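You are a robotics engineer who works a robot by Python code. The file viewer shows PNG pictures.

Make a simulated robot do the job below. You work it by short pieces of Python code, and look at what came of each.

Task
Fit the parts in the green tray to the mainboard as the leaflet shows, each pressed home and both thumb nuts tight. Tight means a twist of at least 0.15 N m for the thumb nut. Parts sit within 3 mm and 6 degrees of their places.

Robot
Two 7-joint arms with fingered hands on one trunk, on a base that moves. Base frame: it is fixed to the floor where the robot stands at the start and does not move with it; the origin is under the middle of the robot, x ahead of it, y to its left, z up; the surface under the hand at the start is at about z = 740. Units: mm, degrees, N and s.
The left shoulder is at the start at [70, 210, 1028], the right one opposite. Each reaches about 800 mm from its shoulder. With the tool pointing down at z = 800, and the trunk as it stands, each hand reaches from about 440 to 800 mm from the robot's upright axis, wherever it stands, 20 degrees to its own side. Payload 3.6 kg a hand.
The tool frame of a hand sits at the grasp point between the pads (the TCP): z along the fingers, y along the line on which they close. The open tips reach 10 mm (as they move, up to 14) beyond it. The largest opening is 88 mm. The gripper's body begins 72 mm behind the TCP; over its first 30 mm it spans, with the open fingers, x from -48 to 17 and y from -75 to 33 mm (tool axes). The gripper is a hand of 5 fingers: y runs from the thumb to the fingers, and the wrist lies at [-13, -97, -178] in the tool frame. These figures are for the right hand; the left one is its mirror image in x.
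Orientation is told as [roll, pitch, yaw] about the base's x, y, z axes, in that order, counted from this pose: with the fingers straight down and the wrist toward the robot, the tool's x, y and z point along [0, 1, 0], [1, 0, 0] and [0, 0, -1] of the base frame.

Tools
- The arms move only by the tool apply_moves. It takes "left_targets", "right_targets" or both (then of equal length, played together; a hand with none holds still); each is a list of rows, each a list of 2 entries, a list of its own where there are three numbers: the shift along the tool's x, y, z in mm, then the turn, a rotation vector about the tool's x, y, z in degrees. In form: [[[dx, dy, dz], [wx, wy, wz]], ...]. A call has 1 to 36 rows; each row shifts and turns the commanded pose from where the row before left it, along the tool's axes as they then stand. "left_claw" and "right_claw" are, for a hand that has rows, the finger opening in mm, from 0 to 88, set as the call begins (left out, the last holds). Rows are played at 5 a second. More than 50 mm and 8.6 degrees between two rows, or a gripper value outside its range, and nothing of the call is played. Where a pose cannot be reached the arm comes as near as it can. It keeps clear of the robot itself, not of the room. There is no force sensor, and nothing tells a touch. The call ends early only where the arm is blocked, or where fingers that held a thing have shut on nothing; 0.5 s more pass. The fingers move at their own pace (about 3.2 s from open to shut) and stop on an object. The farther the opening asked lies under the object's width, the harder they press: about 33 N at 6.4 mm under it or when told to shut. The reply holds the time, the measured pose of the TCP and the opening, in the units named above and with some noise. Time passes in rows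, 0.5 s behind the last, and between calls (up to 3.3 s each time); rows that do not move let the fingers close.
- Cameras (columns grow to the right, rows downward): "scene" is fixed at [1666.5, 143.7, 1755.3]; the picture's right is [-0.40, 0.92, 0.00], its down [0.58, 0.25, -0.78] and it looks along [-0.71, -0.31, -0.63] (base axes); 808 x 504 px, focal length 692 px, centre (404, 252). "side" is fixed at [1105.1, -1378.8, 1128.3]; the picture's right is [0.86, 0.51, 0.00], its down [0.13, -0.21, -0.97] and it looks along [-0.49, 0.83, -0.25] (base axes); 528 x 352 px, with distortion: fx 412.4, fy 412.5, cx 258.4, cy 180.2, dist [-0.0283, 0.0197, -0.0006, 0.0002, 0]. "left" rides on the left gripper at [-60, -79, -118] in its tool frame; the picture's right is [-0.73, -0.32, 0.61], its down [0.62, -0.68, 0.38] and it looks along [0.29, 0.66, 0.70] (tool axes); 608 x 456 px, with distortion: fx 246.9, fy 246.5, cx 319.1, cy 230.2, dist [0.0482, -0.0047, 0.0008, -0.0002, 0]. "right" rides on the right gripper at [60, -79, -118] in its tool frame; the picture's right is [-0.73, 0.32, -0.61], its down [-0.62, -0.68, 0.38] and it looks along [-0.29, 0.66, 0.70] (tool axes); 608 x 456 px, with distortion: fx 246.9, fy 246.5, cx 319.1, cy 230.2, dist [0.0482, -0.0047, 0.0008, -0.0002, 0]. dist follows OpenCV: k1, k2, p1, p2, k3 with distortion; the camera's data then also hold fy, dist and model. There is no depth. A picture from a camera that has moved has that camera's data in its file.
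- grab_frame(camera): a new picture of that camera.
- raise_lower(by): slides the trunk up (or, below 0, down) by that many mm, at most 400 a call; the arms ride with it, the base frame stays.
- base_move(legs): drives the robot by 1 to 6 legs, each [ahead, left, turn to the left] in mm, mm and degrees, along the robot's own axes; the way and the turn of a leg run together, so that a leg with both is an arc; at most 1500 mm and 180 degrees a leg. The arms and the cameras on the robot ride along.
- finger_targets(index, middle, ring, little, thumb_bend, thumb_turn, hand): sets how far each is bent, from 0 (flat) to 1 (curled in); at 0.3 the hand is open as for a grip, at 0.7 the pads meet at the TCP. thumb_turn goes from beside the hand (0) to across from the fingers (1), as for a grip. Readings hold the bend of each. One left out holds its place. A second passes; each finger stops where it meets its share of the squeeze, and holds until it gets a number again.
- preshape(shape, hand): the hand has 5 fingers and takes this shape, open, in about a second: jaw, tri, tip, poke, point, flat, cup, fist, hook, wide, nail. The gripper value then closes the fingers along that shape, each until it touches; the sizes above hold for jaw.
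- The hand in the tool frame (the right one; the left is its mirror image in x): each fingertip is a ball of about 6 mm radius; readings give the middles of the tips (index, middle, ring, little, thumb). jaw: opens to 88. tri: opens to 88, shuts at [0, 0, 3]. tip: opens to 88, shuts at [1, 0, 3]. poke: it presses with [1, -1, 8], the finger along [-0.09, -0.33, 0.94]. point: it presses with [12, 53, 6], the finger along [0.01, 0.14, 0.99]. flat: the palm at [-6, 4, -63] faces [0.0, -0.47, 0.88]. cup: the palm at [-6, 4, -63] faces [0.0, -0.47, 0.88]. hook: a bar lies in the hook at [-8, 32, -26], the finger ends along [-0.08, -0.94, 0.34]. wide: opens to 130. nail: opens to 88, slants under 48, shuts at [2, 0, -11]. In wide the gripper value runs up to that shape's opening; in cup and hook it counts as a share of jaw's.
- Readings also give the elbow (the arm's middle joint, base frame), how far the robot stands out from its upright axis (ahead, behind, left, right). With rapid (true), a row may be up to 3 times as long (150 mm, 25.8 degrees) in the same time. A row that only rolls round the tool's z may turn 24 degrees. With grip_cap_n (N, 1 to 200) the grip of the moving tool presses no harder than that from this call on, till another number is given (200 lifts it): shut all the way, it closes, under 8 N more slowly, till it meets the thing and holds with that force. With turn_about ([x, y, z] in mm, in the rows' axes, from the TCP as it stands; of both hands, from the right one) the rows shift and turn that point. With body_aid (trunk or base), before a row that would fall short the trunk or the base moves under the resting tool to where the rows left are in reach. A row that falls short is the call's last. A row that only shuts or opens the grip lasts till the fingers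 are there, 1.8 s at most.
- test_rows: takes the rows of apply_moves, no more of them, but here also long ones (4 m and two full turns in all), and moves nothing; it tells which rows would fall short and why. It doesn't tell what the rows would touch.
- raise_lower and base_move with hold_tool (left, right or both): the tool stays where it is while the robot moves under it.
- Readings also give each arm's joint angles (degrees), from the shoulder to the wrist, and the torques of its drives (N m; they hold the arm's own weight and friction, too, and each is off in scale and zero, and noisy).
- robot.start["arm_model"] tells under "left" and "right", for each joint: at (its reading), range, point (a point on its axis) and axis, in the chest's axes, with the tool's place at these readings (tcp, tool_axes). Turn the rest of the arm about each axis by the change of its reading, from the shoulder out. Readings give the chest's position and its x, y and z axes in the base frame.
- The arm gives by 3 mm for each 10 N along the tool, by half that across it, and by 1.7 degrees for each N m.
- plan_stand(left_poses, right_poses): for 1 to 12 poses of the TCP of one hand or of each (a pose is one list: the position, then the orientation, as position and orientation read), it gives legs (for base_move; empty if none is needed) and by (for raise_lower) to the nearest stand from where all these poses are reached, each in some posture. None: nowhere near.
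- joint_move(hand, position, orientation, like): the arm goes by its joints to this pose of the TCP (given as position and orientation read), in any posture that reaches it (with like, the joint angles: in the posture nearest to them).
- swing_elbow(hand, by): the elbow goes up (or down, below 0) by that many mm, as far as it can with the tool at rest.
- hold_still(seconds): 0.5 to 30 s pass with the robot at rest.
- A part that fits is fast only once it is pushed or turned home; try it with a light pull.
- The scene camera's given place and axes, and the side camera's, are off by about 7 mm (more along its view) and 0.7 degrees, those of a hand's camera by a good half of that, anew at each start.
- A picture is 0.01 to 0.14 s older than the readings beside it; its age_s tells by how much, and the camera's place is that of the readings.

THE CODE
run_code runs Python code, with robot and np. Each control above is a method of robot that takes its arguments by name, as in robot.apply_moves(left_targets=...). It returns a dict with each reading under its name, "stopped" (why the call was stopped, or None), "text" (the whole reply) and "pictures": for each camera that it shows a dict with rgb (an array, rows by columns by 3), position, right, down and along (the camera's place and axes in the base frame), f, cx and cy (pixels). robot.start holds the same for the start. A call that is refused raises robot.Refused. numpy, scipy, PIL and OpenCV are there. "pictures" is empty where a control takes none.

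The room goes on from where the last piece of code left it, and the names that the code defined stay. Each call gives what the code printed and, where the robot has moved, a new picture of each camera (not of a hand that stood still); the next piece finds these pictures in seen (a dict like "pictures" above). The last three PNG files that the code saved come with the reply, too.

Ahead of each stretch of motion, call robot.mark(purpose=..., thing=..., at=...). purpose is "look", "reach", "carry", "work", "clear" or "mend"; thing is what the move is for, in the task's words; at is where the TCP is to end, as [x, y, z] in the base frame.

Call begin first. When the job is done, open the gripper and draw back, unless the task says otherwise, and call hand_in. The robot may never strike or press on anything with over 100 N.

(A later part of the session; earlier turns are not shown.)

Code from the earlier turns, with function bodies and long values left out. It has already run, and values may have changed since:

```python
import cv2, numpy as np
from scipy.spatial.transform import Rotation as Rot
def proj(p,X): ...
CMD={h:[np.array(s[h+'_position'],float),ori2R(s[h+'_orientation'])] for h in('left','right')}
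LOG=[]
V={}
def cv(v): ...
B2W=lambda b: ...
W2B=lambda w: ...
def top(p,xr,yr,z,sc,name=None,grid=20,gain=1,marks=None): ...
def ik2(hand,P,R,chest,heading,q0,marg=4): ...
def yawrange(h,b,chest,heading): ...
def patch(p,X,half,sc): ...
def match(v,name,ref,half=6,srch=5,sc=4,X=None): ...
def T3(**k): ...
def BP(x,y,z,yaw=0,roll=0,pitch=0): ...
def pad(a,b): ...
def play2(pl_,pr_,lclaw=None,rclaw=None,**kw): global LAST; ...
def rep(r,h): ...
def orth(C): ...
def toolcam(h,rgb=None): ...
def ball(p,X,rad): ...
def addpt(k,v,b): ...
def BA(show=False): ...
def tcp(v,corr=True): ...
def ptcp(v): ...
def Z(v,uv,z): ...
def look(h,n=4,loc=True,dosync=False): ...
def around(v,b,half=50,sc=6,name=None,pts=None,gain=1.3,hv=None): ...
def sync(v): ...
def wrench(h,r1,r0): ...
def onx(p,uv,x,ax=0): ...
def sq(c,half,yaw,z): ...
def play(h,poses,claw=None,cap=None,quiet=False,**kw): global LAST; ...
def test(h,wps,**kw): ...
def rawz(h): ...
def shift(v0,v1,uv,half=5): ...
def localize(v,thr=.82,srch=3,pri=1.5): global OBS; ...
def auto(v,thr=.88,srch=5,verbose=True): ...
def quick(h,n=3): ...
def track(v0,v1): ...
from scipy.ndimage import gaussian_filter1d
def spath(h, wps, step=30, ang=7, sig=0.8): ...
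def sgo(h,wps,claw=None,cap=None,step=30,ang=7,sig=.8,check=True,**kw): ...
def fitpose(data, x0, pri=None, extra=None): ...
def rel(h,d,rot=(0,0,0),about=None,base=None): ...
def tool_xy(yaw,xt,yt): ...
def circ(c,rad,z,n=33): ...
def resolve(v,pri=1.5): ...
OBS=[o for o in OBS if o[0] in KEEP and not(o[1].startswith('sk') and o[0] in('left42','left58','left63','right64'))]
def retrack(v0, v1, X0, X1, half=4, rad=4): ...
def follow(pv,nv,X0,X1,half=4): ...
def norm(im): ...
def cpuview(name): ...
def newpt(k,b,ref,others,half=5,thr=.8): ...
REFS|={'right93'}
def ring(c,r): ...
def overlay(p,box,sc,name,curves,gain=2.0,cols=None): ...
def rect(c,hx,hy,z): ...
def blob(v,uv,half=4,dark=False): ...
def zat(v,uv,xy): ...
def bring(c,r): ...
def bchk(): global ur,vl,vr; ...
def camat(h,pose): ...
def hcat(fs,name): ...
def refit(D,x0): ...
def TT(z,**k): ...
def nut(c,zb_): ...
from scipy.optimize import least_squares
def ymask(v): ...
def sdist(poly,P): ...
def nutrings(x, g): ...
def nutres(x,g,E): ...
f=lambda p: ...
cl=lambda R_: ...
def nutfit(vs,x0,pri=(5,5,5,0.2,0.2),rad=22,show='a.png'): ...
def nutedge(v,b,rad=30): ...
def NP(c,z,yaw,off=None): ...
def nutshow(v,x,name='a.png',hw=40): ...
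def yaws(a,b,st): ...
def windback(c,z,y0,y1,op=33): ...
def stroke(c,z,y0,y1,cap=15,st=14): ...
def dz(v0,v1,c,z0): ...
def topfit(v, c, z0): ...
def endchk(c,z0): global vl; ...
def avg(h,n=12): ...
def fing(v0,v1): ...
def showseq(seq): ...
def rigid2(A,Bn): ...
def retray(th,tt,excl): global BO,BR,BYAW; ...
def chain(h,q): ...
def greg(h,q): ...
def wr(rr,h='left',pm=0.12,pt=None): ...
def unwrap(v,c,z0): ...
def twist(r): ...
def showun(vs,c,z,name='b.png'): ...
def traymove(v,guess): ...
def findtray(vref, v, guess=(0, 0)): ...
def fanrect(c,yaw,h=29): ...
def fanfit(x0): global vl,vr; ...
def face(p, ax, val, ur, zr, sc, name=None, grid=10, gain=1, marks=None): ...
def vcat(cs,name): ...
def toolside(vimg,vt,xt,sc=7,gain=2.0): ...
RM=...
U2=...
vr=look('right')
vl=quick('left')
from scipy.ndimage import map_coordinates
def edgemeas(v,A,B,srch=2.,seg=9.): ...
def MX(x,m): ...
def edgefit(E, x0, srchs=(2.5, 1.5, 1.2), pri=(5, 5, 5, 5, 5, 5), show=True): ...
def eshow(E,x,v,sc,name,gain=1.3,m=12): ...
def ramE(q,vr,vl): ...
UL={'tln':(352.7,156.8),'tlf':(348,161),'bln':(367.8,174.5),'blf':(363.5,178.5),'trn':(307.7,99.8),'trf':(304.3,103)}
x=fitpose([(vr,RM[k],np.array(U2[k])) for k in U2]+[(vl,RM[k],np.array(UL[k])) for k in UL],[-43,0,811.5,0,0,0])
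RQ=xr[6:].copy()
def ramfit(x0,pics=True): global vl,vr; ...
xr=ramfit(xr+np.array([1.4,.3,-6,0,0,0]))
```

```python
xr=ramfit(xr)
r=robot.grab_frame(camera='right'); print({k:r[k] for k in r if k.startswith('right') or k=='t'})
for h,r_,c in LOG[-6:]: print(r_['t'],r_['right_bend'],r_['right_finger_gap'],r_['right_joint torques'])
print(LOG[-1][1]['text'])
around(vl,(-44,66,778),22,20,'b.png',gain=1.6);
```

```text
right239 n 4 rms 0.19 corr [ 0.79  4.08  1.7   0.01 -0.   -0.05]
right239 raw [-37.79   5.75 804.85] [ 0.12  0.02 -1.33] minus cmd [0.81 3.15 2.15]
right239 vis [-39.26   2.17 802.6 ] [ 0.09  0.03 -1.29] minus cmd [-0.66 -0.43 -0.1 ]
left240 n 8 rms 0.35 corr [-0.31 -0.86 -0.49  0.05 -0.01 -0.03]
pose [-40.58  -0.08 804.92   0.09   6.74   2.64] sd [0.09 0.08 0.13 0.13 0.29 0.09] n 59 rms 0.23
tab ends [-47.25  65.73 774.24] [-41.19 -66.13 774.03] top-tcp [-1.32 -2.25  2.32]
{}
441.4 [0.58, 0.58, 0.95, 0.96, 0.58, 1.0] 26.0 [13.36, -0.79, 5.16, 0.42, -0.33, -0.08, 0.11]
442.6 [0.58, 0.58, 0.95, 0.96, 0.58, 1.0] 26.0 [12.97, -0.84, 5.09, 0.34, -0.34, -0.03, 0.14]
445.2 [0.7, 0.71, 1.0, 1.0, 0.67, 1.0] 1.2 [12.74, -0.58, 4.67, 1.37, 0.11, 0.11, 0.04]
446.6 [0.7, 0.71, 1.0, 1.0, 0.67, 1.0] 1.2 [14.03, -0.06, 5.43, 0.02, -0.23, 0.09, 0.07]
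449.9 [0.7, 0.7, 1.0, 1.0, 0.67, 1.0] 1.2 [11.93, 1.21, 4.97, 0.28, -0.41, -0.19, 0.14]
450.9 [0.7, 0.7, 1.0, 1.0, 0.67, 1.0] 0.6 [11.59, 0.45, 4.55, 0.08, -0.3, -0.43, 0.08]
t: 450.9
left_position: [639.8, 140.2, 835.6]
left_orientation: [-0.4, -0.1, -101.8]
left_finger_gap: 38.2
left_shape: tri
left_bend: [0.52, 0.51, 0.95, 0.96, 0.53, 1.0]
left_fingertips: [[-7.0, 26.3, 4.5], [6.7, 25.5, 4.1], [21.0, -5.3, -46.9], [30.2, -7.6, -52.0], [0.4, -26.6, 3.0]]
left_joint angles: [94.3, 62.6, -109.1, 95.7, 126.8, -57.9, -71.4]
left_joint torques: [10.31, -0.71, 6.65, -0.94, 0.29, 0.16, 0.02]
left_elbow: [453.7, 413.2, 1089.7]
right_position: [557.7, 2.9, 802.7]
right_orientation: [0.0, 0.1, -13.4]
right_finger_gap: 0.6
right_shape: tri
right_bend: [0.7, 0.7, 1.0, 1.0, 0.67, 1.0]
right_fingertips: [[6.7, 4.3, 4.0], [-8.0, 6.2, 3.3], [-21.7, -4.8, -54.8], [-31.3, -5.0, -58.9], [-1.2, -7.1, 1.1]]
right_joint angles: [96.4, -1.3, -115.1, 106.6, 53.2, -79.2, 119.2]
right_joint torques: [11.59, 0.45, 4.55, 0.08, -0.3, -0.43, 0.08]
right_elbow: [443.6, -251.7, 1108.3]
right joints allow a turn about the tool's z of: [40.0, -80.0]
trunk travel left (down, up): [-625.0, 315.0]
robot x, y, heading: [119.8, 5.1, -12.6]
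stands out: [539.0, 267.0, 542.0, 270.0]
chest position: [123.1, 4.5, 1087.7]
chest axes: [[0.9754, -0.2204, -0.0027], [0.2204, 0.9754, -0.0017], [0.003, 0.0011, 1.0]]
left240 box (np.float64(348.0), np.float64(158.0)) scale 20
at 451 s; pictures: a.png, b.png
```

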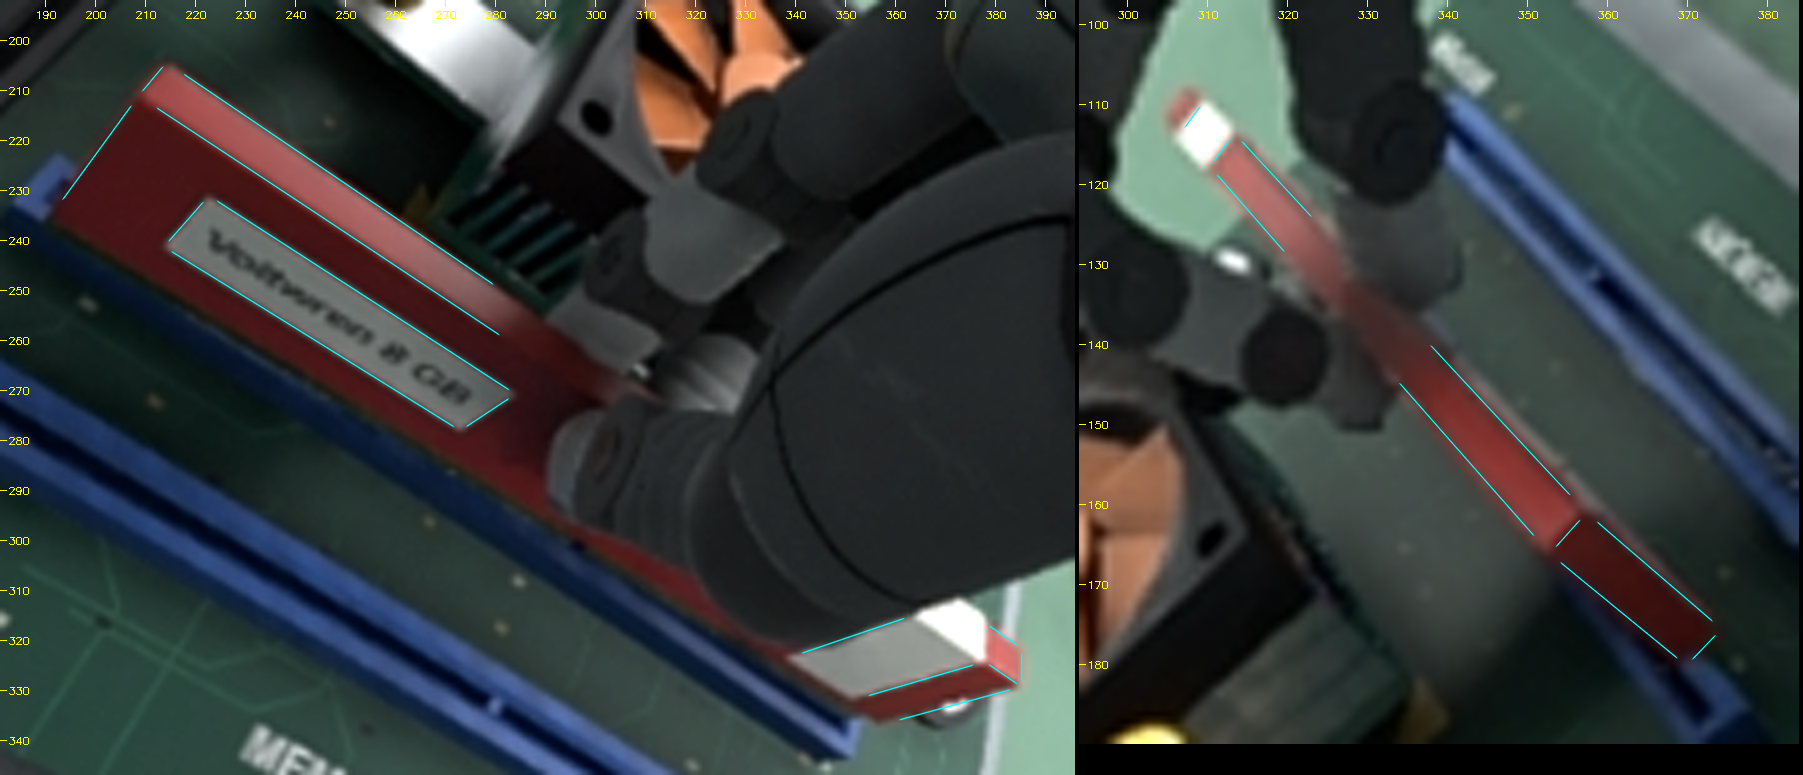

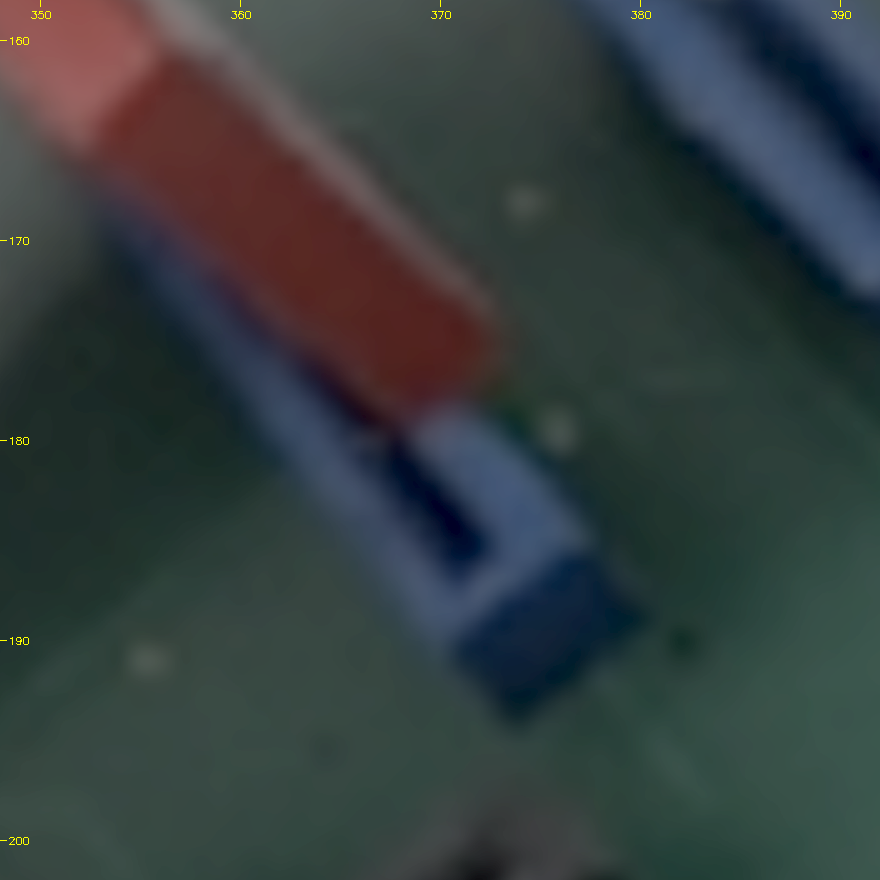

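```python
print([j['range'] for j in robot.start['arm_model']['right']['joints']] if 'joints' in robot.start['arm_model']['right'] else robot.start['arm_model']['right'].keys())
rfree=sgo('right',[rel('right',(1.9,.35,.5),rot=(0,-5,-2.6),about=(-44.2,-.2,774.1))],step=5,ang=2.5)
xr=ramfit(np.array([-41.3,.2,805.6,0,1.7,0]))
```

```text
dict_keys(['at', 'range', 'point', 'axis', 'slides', 'tcp', 'tool_axes', '_a', '_p'])
right t 452.2 stop None B [-39.76   3.25 803.4 ] ori [ 0.1  -5.3  -3.99] gap 0.6 | cmd [-39.09   2.81 803.58] [ 0.1 -5.  -3.8]
   q [99.5, -5.4, -119.2, 107.6, 51.8, -81.0, 127.7] tau [12.52, 0.82, 4.6, 0.35, -0.28, -0.43, 0.11] chest [123.3, 4.5, 1087.9] 
   tips [[6.7, 5.7, 3.6], [-8.8, 6.1, 2.9], [-21.7, -4.8, -54.8], [-31.3, -5.0, -58.9], [-0.5, -6.6, 2.2]]
right241 n 8 rms 0.2 corr [ 1.19  1.64  1.74 -0.    0.02 -0.06]
right241 raw [-39.14   4.49 804.15] [ 0.13 -5.22 -3.95] minus cmd [-0.05  1.69  0.57]
right241 vis [-38.78   2.01 803.12] [ 0.07 -5.22 -3.92] minus cmd [ 0.31 -0.8  -0.46]
left242 n 7 rms 0.33 corr [-0.32 -0.87 -0.59  0.05 -0.01 -0.05]
pose [-40.62  -0.33 805.45   0.53   2.1   -1.16] sd [0.12 0.08 0.16 0.14 0.29 0.1 ] n 59 rms 0.33
tab ends [-40.39  65.96 775.08] [-43.11 -66.01 773.87] top-tcp [-1.84 -2.34  2.33]
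at 452 s; pictures: scene, right, side, a.png
```

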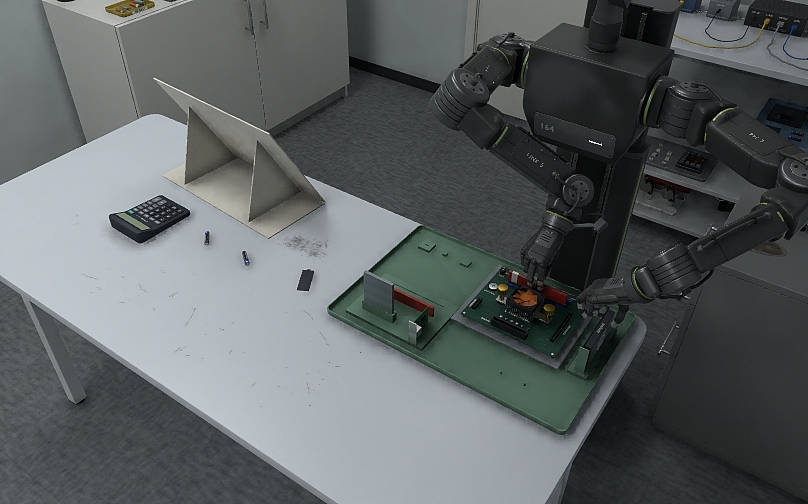

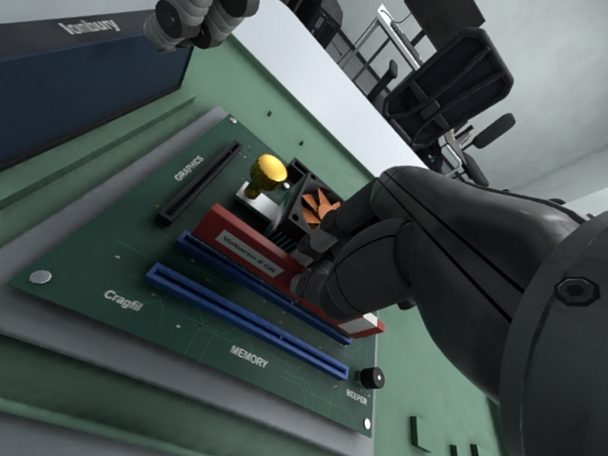

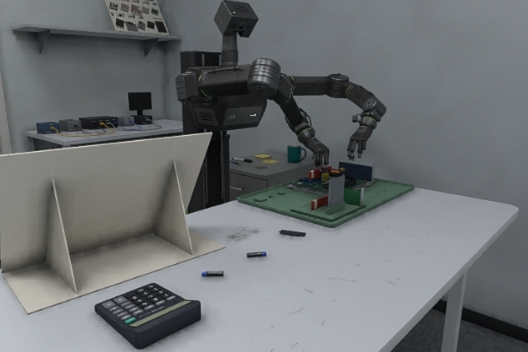

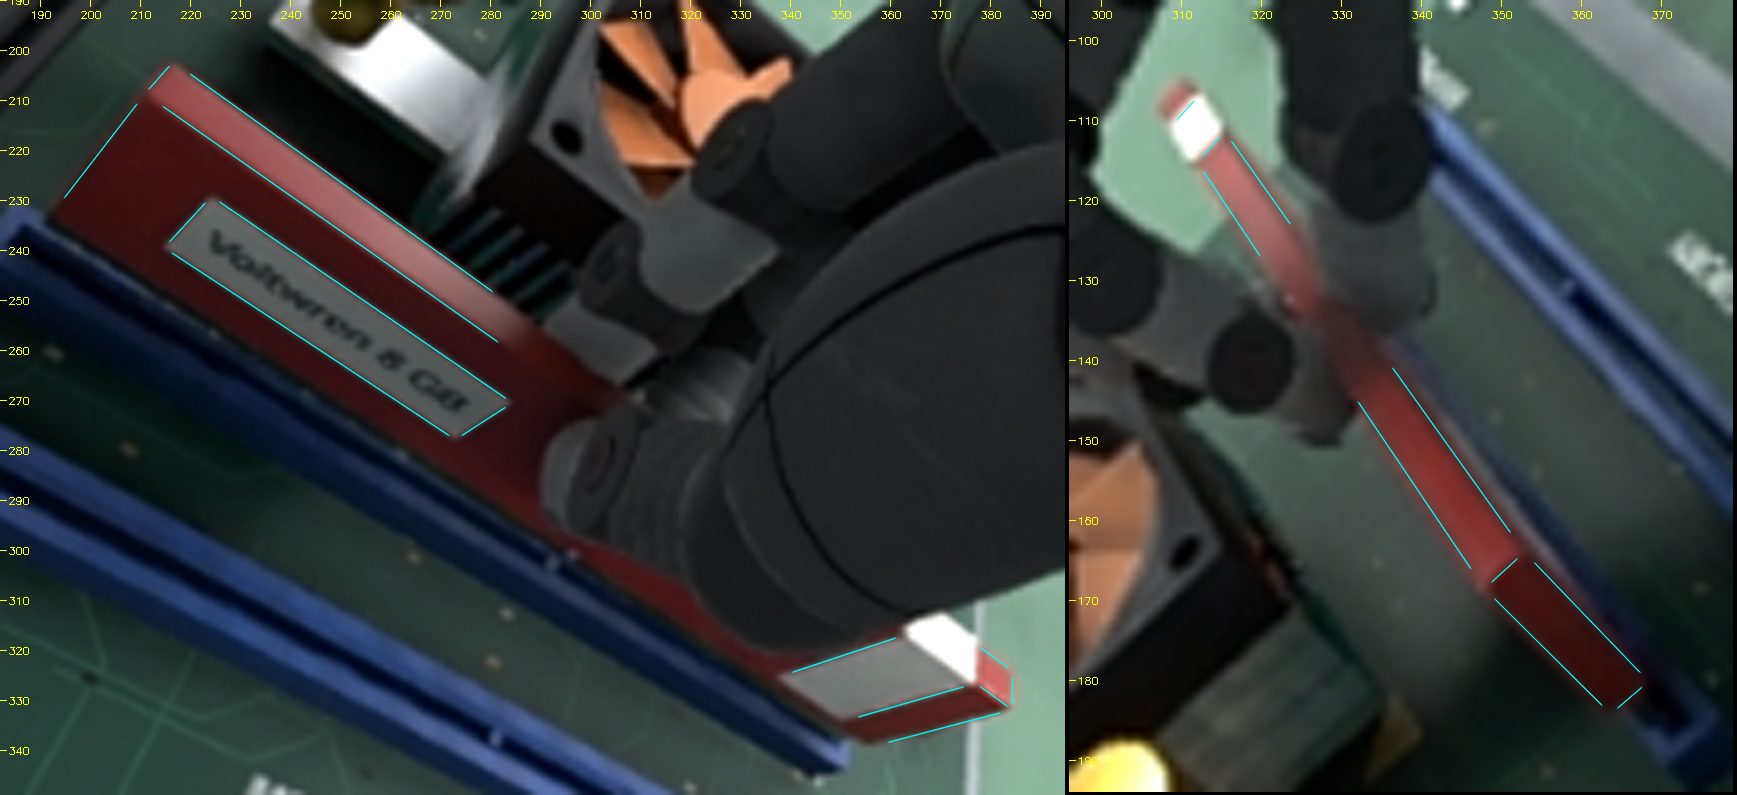

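```python
pa=rel('right',(-.45,.3,-.3),rot=(.8,0,.9),about=(-41.75,0,774.5))
r=play('right',[pa,rel('right',(0,0,-1.2),base=pa),rel('right',(0,0,-2.4),base=pa)])
wrench('right',r,rfree)
xr=ramfit(xr+np.array([-.4,-.2,-2.7,.8,0,.9]))
```

```text
right t 453.1 stop None B [-39.56   3.29 803.  ] ori [ 0.6  -5.4  -2.99] gap 0.9 | cmd [-39.58   2.74 800.92] [ 0.91 -4.95 -2.97]
   q [97.8, -4.1, -118.5, 108.1, 49.4, -81.4, 126.8] tau [10.48, 1.49, 3.52, 0.2, 0.26, -0.22, -0.01] chest [121.8, 5.3, 1090.2] 
   tips [[6.7, 5.7, 3.6], [-8.8, 6.1, 2.9], [-21.7, -4.8, -54.8], [-31.3, -5.0, -58.9], [-0.5, -6.6, 2.2]]
wrench on tool (tool axes) [-0.45 -1.16 -4.21 -0.38  0.23 -0.03] | vertical only: F -4.1 at x,y 36.8 45.2
right243 n 3 rms 0.18 corr [ 0.64  1.82 -0.41 -0.04  0.01 -0.01]
right243 raw [-38.22   4.92 803.51] [ 0.77 -5.37 -3.02] minus cmd [1.36 2.18 2.6 ]
right243 vis [-39.66   3.43 803.34] [ 0.75 -5.35 -3.04] minus cmd [-0.08  0.69  2.43]
left244 n 8 rms 0.31 corr [-0.34 -0.89 -0.64  0.04 -0.   -0.04]
pose [-41.13   1.36 805.68  -0.06   2.69  -0.33] sd [0.11 0.1  0.15 0.15 0.29 0.1 ] n 58 rms 0.27
tab ends [-42.22  67.34 774.65] [-42.96 -64.66 774.78] top-tcp [-1.47 -2.07  2.34]
at 453 s; pictures: scene, side, a.png
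```

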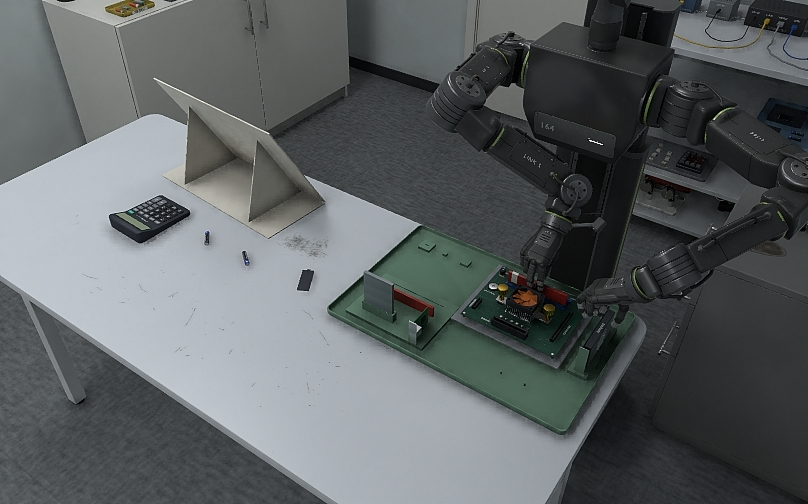

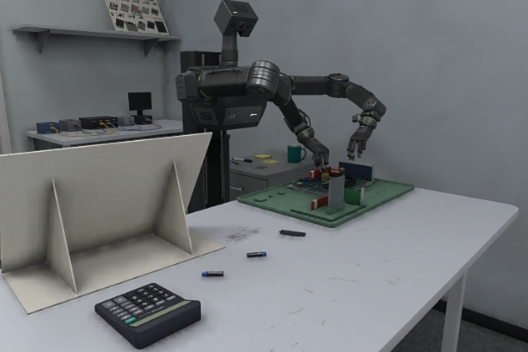

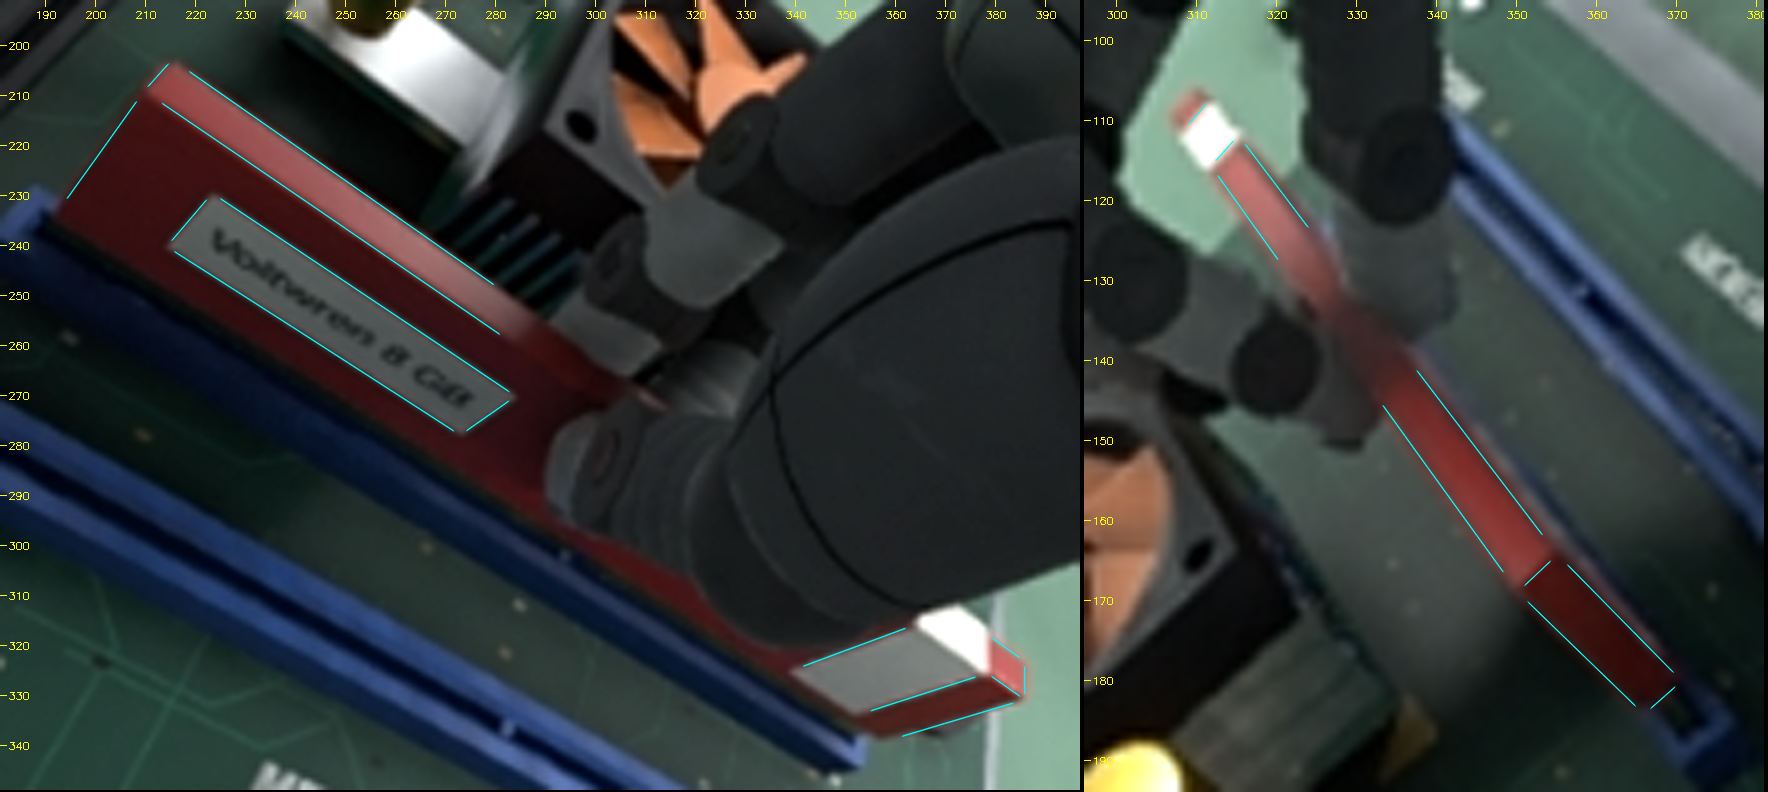

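```python
for v in ['right233','right237','right241','right243']: print(v,[o[1] for o in OBS if o[0]==v])
top('right241',(-100,100),(-110,110),763.5,5,'a.png',gain=1.5)
top('right214',(-100,100),(-110,110),763.5,5,'b.png',gain=1.5);
```

```text
right233 ['scNR', 'g3', 'g4', 'd12']
right237 ['scNR', 'g3', 'g4', 'd12']
right241 ['scFL', 'scNR', 'c6', 'f6', 'f8', 'g3', 'g4', 'h3']
right243 ['scNR', 'g3', 'g4']
at 453 s; pictures: a.png, b.png
```

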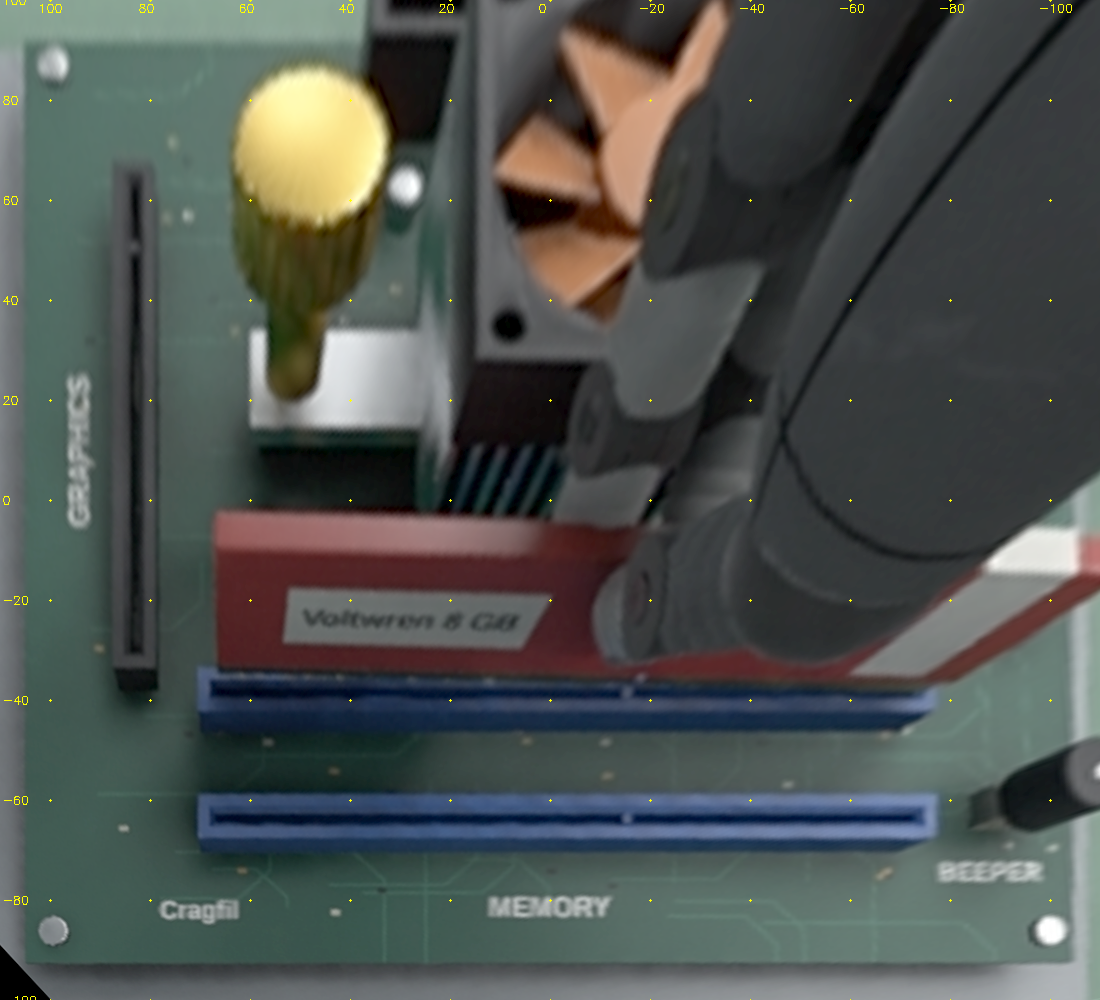

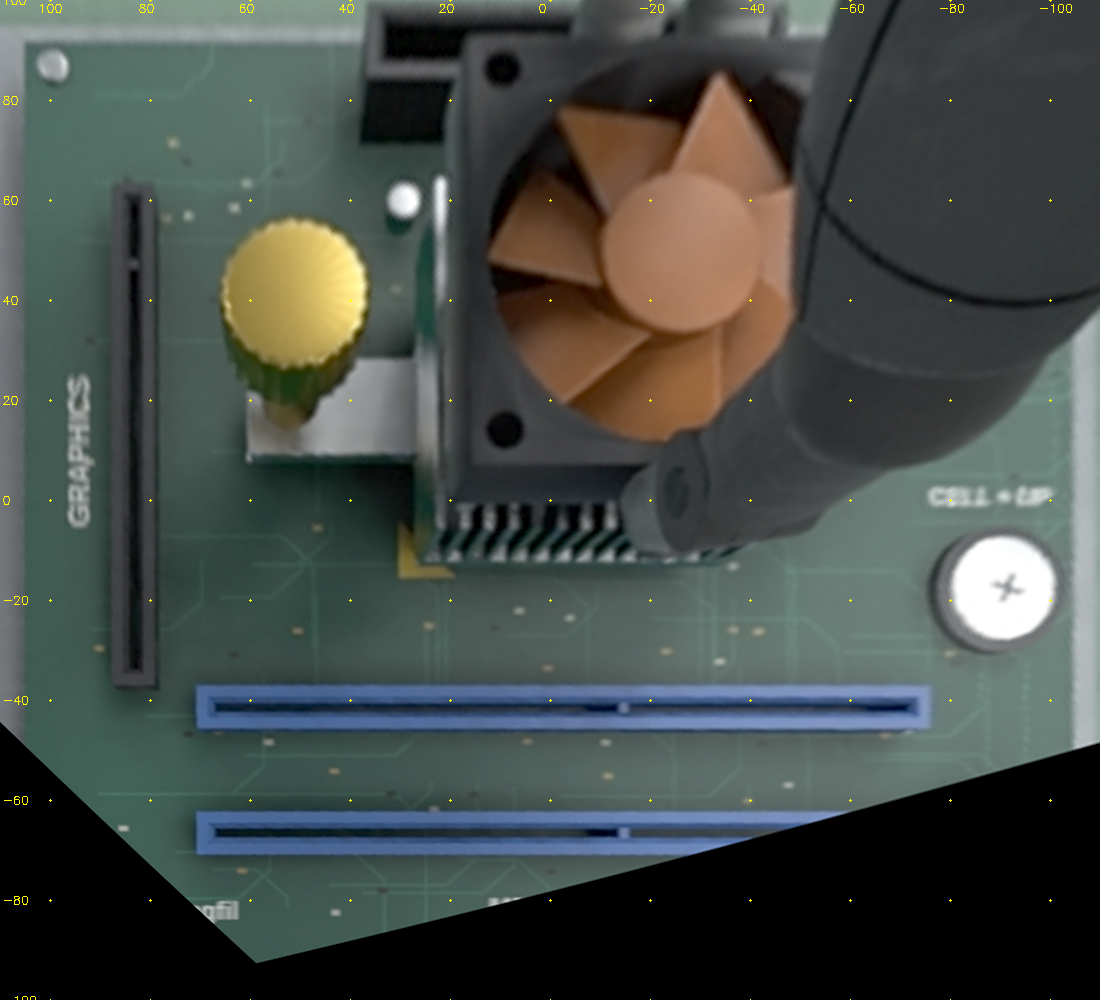

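```python
REFS.add('right241');REFS.discard('right233')
for k,b in dict(m0=(-82,74),m1=(-82,66),m2=(-82.4,43),m3=(-65.6,85.3),m4=(-81.4,8),m5=(-81.4,-8),m6=(-76,-66.8),m7=(-29.6,93)).items(): addpt(k,'right241',np.array([*b,763.5]))
localize('left209',pri=3)
def ramfit2(vr,vl,x0):
    E=ramE(RQ,vr,vl);x=edgefit(E,x0[:6],srchs=(3,2,1.5,1.2),show=False)
    print('tab ends',W2B(MX(x,(0,66,-33))).round(2),W2B(MX(x,(0,-66,-33))).round(2),'top-tcp',(x[:3]-W2B(tcp(vr)[0])).round(2),'tcp',W2B(tcp(vr)[0]));return x
for a_,b_,x0 in [('right233','left234',[-43,-.3,810.5,0,1.6,0]),('right237','left238',[-40.6,0,804.9,0,6.7,2.6]),('right241','left242',[-40.6,-.3,805.4,.5,2,-1.2]),('right243','left244',xr)]:
    localize(a_,srch=5,pri=3);localize(b_,pri=3);x=ramfit2(a_,b_,np.array(x0))
xr=x
vcat([face(v,0,-43,(-75,75),(762,810),10,gain=2.2) for v in ['right233','right241','right243']],'a.png')
```

```text
left209 n 19 rms 0.33 corr [ 0.09 -1.19  0.09  0.01  0.05  0.04]
right233 n 17 rms 0.16 corr [ 1.24  3.05  1.18 -0.05  0.01  0.  ]
left234 n 15 rms 0.32 corr [-0.01 -1.01 -0.57  0.01 -0.06 -0.02]
pose [-43.01  -0.43 810.63  -0.     1.52  -0.09] sd [0.08 0.08 0.11 0.11 0.26 0.07] n 58 rms 0.15
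tab ends [-43.78  65.56 777.63] [-44.   -66.44 777.64] top-tcp [-2.32 -1.74  2.72] tcp [-40.69   1.3  807.91]
right237 n 17 rms 0.18 corr [ 0.76  3.83  1.97 -0.07  0.05  0.03]
left238 n 15 rms 0.32 corr [-0.02 -1.02 -0.63  0.02 -0.05 -0.02]
pose [-40.52  -0.16 805.06   0.27   6.62   2.67] sd [0.09 0.08 0.13 0.12 0.28 0.08] n 59 rms 0.21
tab ends [-47.36  65.75 772.6 ] [-41.3  -66.11 771.97] top-tcp [-1.47 -2.24  2.57] tcp [-39.05   2.08 802.5 ]
right241 n 14 rms 0.16 corr [ 1.16  1.63  1.74 -0.    0.03 -0.06]
left242 n 14 rms 0.31 corr [ 0.06 -0.96 -0.66  0.03 -0.07 -0.02]
pose [-40.74  -0.31 805.58   0.61   1.94  -1.11] sd [0.11 0.08 0.15 0.14 0.28 0.1 ] n 58 rms 0.29
tab ends [-40.55  66.05 773.3 ] [-43.16 -65.92 771.9 ] top-tcp [-1.96 -2.33  2.46] tcp [-38.78   2.02 803.12]
right243 n 14 rms 0.16 corr [ 0.73  3.16  1.36 -0.04  0.03 -0.08]
left244 n 14 rms 0.29 corr [-0.18 -0.93 -0.74  0.03 -0.03 -0.02]
pose [-40.98  -0.12 804.41  -0.01   2.5   -0.14] sd [0.1  0.08 0.13 0.13 0.29 0.1 ] n 58 rms 0.22
tab ends [-42.26  65.88 771.44] [-42.57 -66.12 771.45] top-tcp [-1.7  -2.08  2.69] tcp [-39.27   1.95 801.72]
at 453 s; pictures: a.png
```

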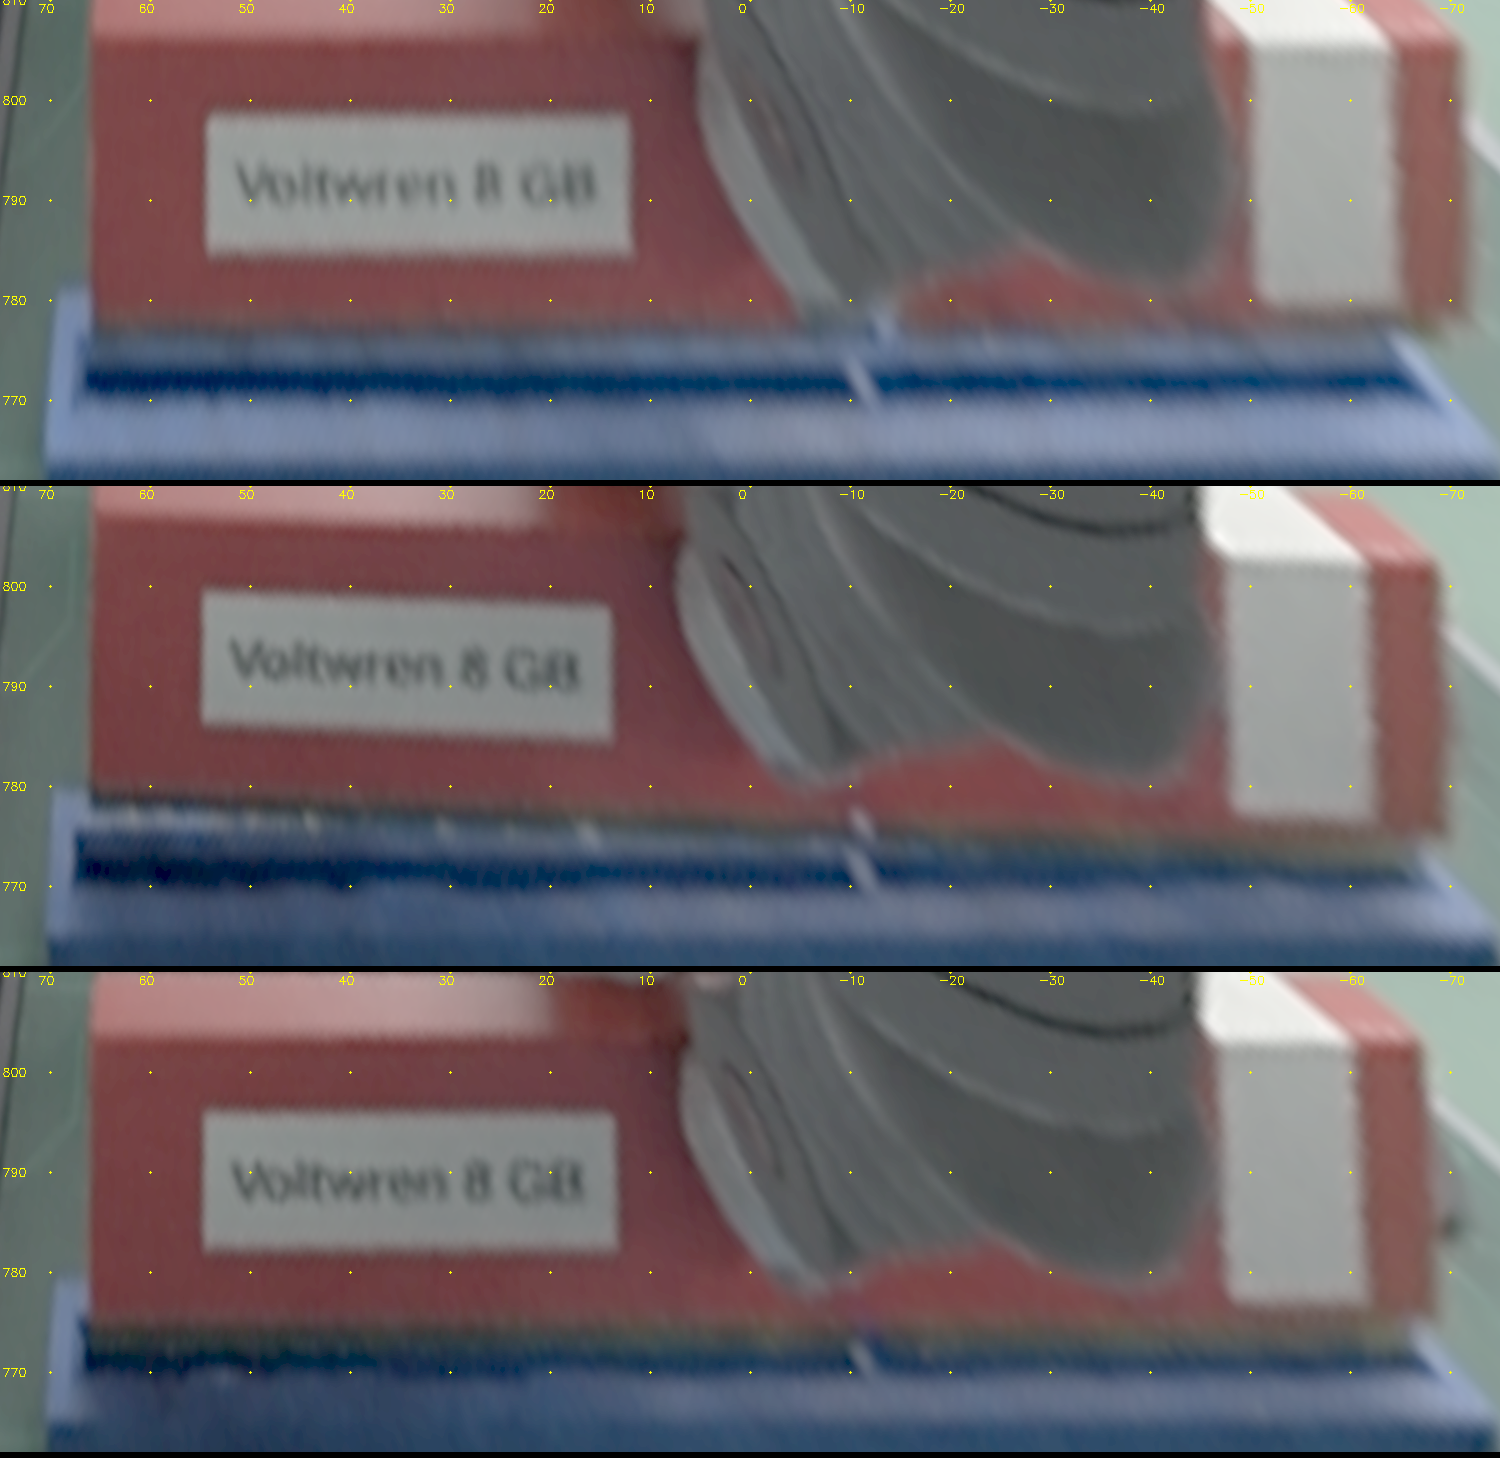

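```python
def ramfit(x0,pics=True):
    global vr,vl
    vr=quick('right');localize(vr,srch=5,pri=3); vl=quick('left'); localize(vl,pri=3)
    x=ramfit2(vr,vl,np.array(x0,float));print('tcp-cmd',((tcp(vr)[0]-CMD['right'][0])@BR).round(2))
    if pics: E=ramE(RQ,vr,vl);eshow(E,x,vr,5,'t0.png',gain=1.6);eshow(E,x,vl,8,'t1.png',gain=1.6);hcat(['t0.png','t1.png'],'a.png');import os;os.remove('t0.png');os.remove('t1.png')
    return x
robot.mark(purpose='work',thing='memory module',at=B2W(np.array([-40.3,2,796])).tolist())
pa=rel('right',(-.8,0,-.8),rot=(-.6,0,0))
r=play('right',[pa,rel('right',(0,0,-1.2),base=pa),rel('right',(0,0,-2.4),base=pa)])
wrench('right',r,rfree)
xr=ramfit(xr+np.array([-.5,0,-1.5,0,0,0]))
```

```text
right t 454.0 stop None B [-39.9    3.93 800.2 ] ori [-0.1  -5.3  -2.99] gap 0.9 | cmd [-40.38   2.74 797.72] [ 0.3  -4.98 -2.92]
   q [97.7, -4.6, -118.6, 107.5, 49.8, -81.7, 126.3] tau [8.4, -0.1, 2.98, 0.86, 0.59, 0.33, 0.0] chest [121.5, 5.0, 1090.2] 
   tips [[6.7, 5.7, 3.6], [-8.8, 6.1, 2.9], [-21.7, -4.8, -54.8], [-31.3, -5.0, -58.9], [-0.1, -8.0, 0.9]]
wrench on tool (tool axes) [-3.87  1.19 -9.26 -0.07  0.57 -0.25] | vertical only: F -7.5 at x,y -6.7 57.8
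right245 n 14 rms 0.13 corr [0.53 2.12 1.78 0.01 0.02 0.03]
left246 n 14 rms 0.28 corr [-0.16 -1.26  0.55 -0.02 -0.09 -0.04]
pose [-41.43  -0.02 803.71  -0.46   1.8   -0.1 ] sd [0.09 0.08 0.12 0.11 0.29 0.08] n 58 rms 0.2
tab ends [-42.37  65.72 770.2 ] [-42.56 -66.28 771.26] top-tcp [-1.82 -2.25  3.17] tcp [-39.6    2.24 800.54]
tcp-cmd [ 0.77 -0.51  2.83]
at 454 s; pictures: scene, side, a.png
```

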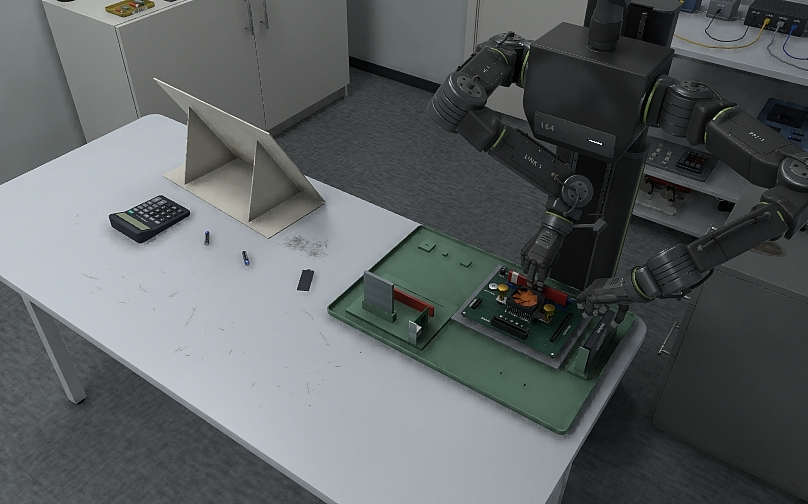

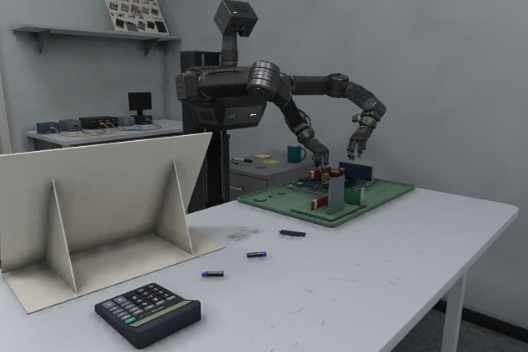

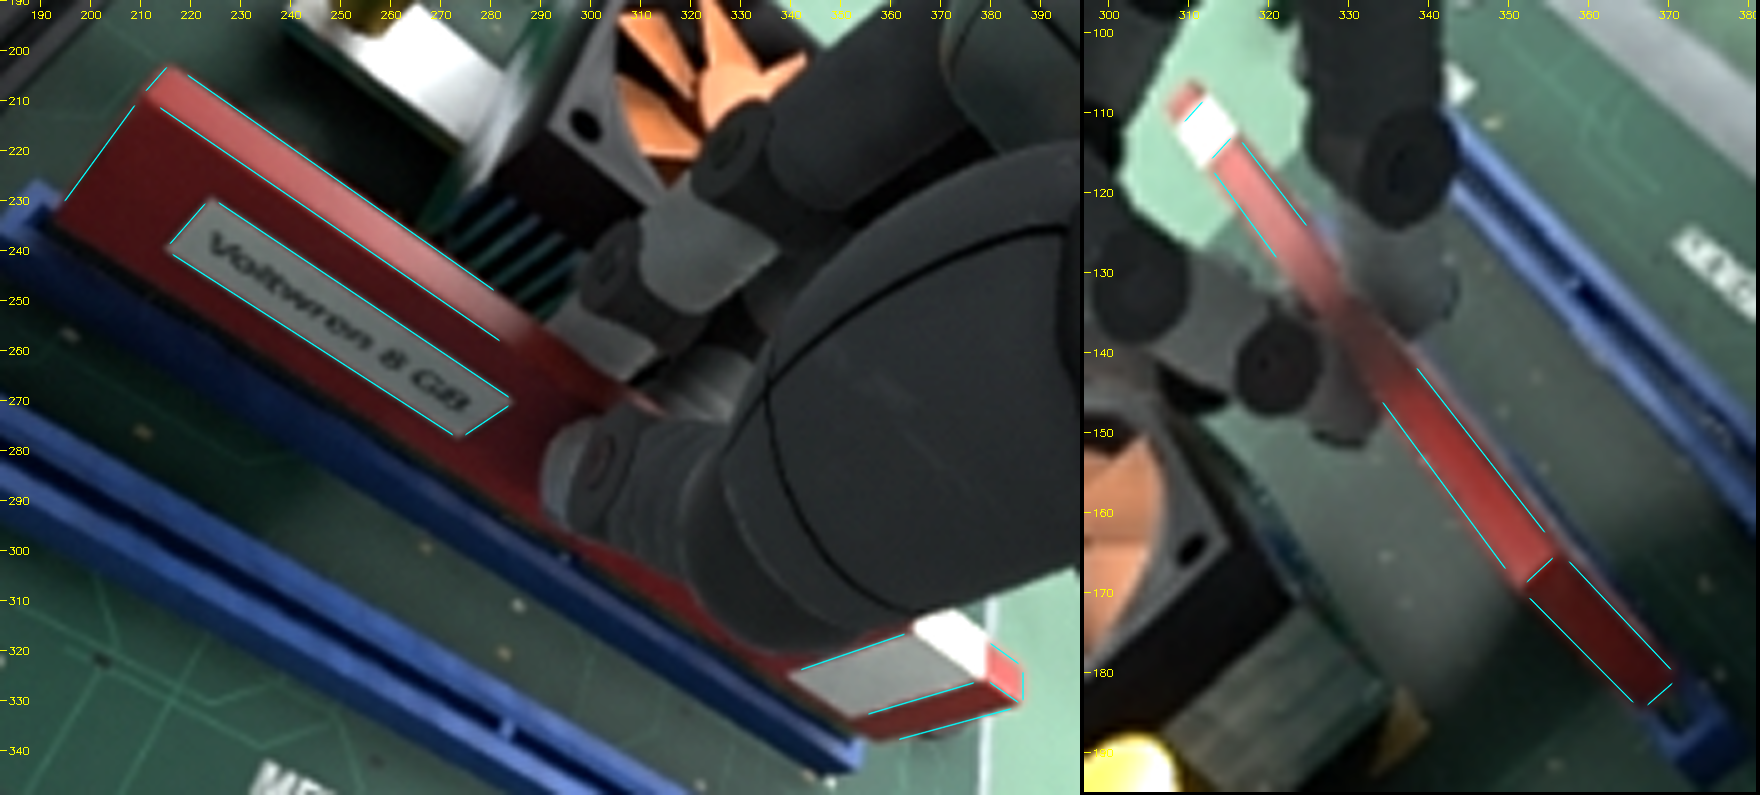

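```python
pa=rel('right',(-.4,.6,-.8),rot=(.3,0,0))
r=play('right',[pa,rel('right',(0,0,-1.3),base=pa),rel('right',(0,0,-2.6),base=pa)])
wrench('right',r,rfree)
xr=ramfit(xr+np.array([-.3,0,-1.2,0,0,0]))
```

```text
right t 454.8 stop None B [-41.17   4.59 800.1 ] ori [ 0.4  -5.2  -3.09] gap 1.0 | cmd [-40.78   3.34 794.32] [ 0.61 -4.96 -2.95]
   q [97.3, -4.4, -118.6, 107.5, 49.4, -81.5, 126.5] tau [6.02, -0.54, 1.1, 1.44, 1.19, 0.75, 0.03] chest [122.2, 4.6, 1090.6] 
   tips [[5.7, 4.4, 3.0], [-8.8, 6.1, 2.9], [-21.7, -4.8, -54.8], [-31.3, -5.0, -58.9], [-0.1, -8.0, 0.9]]
wrench on tool (tool axes) [ -3.4    2.47 -16.16   0.09   0.4   -0.26] | vertical only: F -14.5 at x,y -10.3 34.0
right247 n 13 rms 0.11 corr [ 1.63  1.79  1.34 -0.01  0.06 -0.01]
left248 n 13 rms 0.3 corr [-0.29 -1.28  0.64 -0.01 -0.05 -0.03]
pose [-41.7    0.07 802.97  -0.59   1.38  -0.1 ] sd [0.09 0.07 0.12 0.12 0.28 0.08] n 58 rms 0.22
tab ends [-42.39  65.72 769.3 ] [-42.59 -66.27 770.67] top-tcp [-1.8  -2.43  3.6 ] tcp [-39.9    2.5  799.38]
tcp-cmd [ 0.88 -0.85  5.06]
at 455 s; pictures: scene, side, a.png
```

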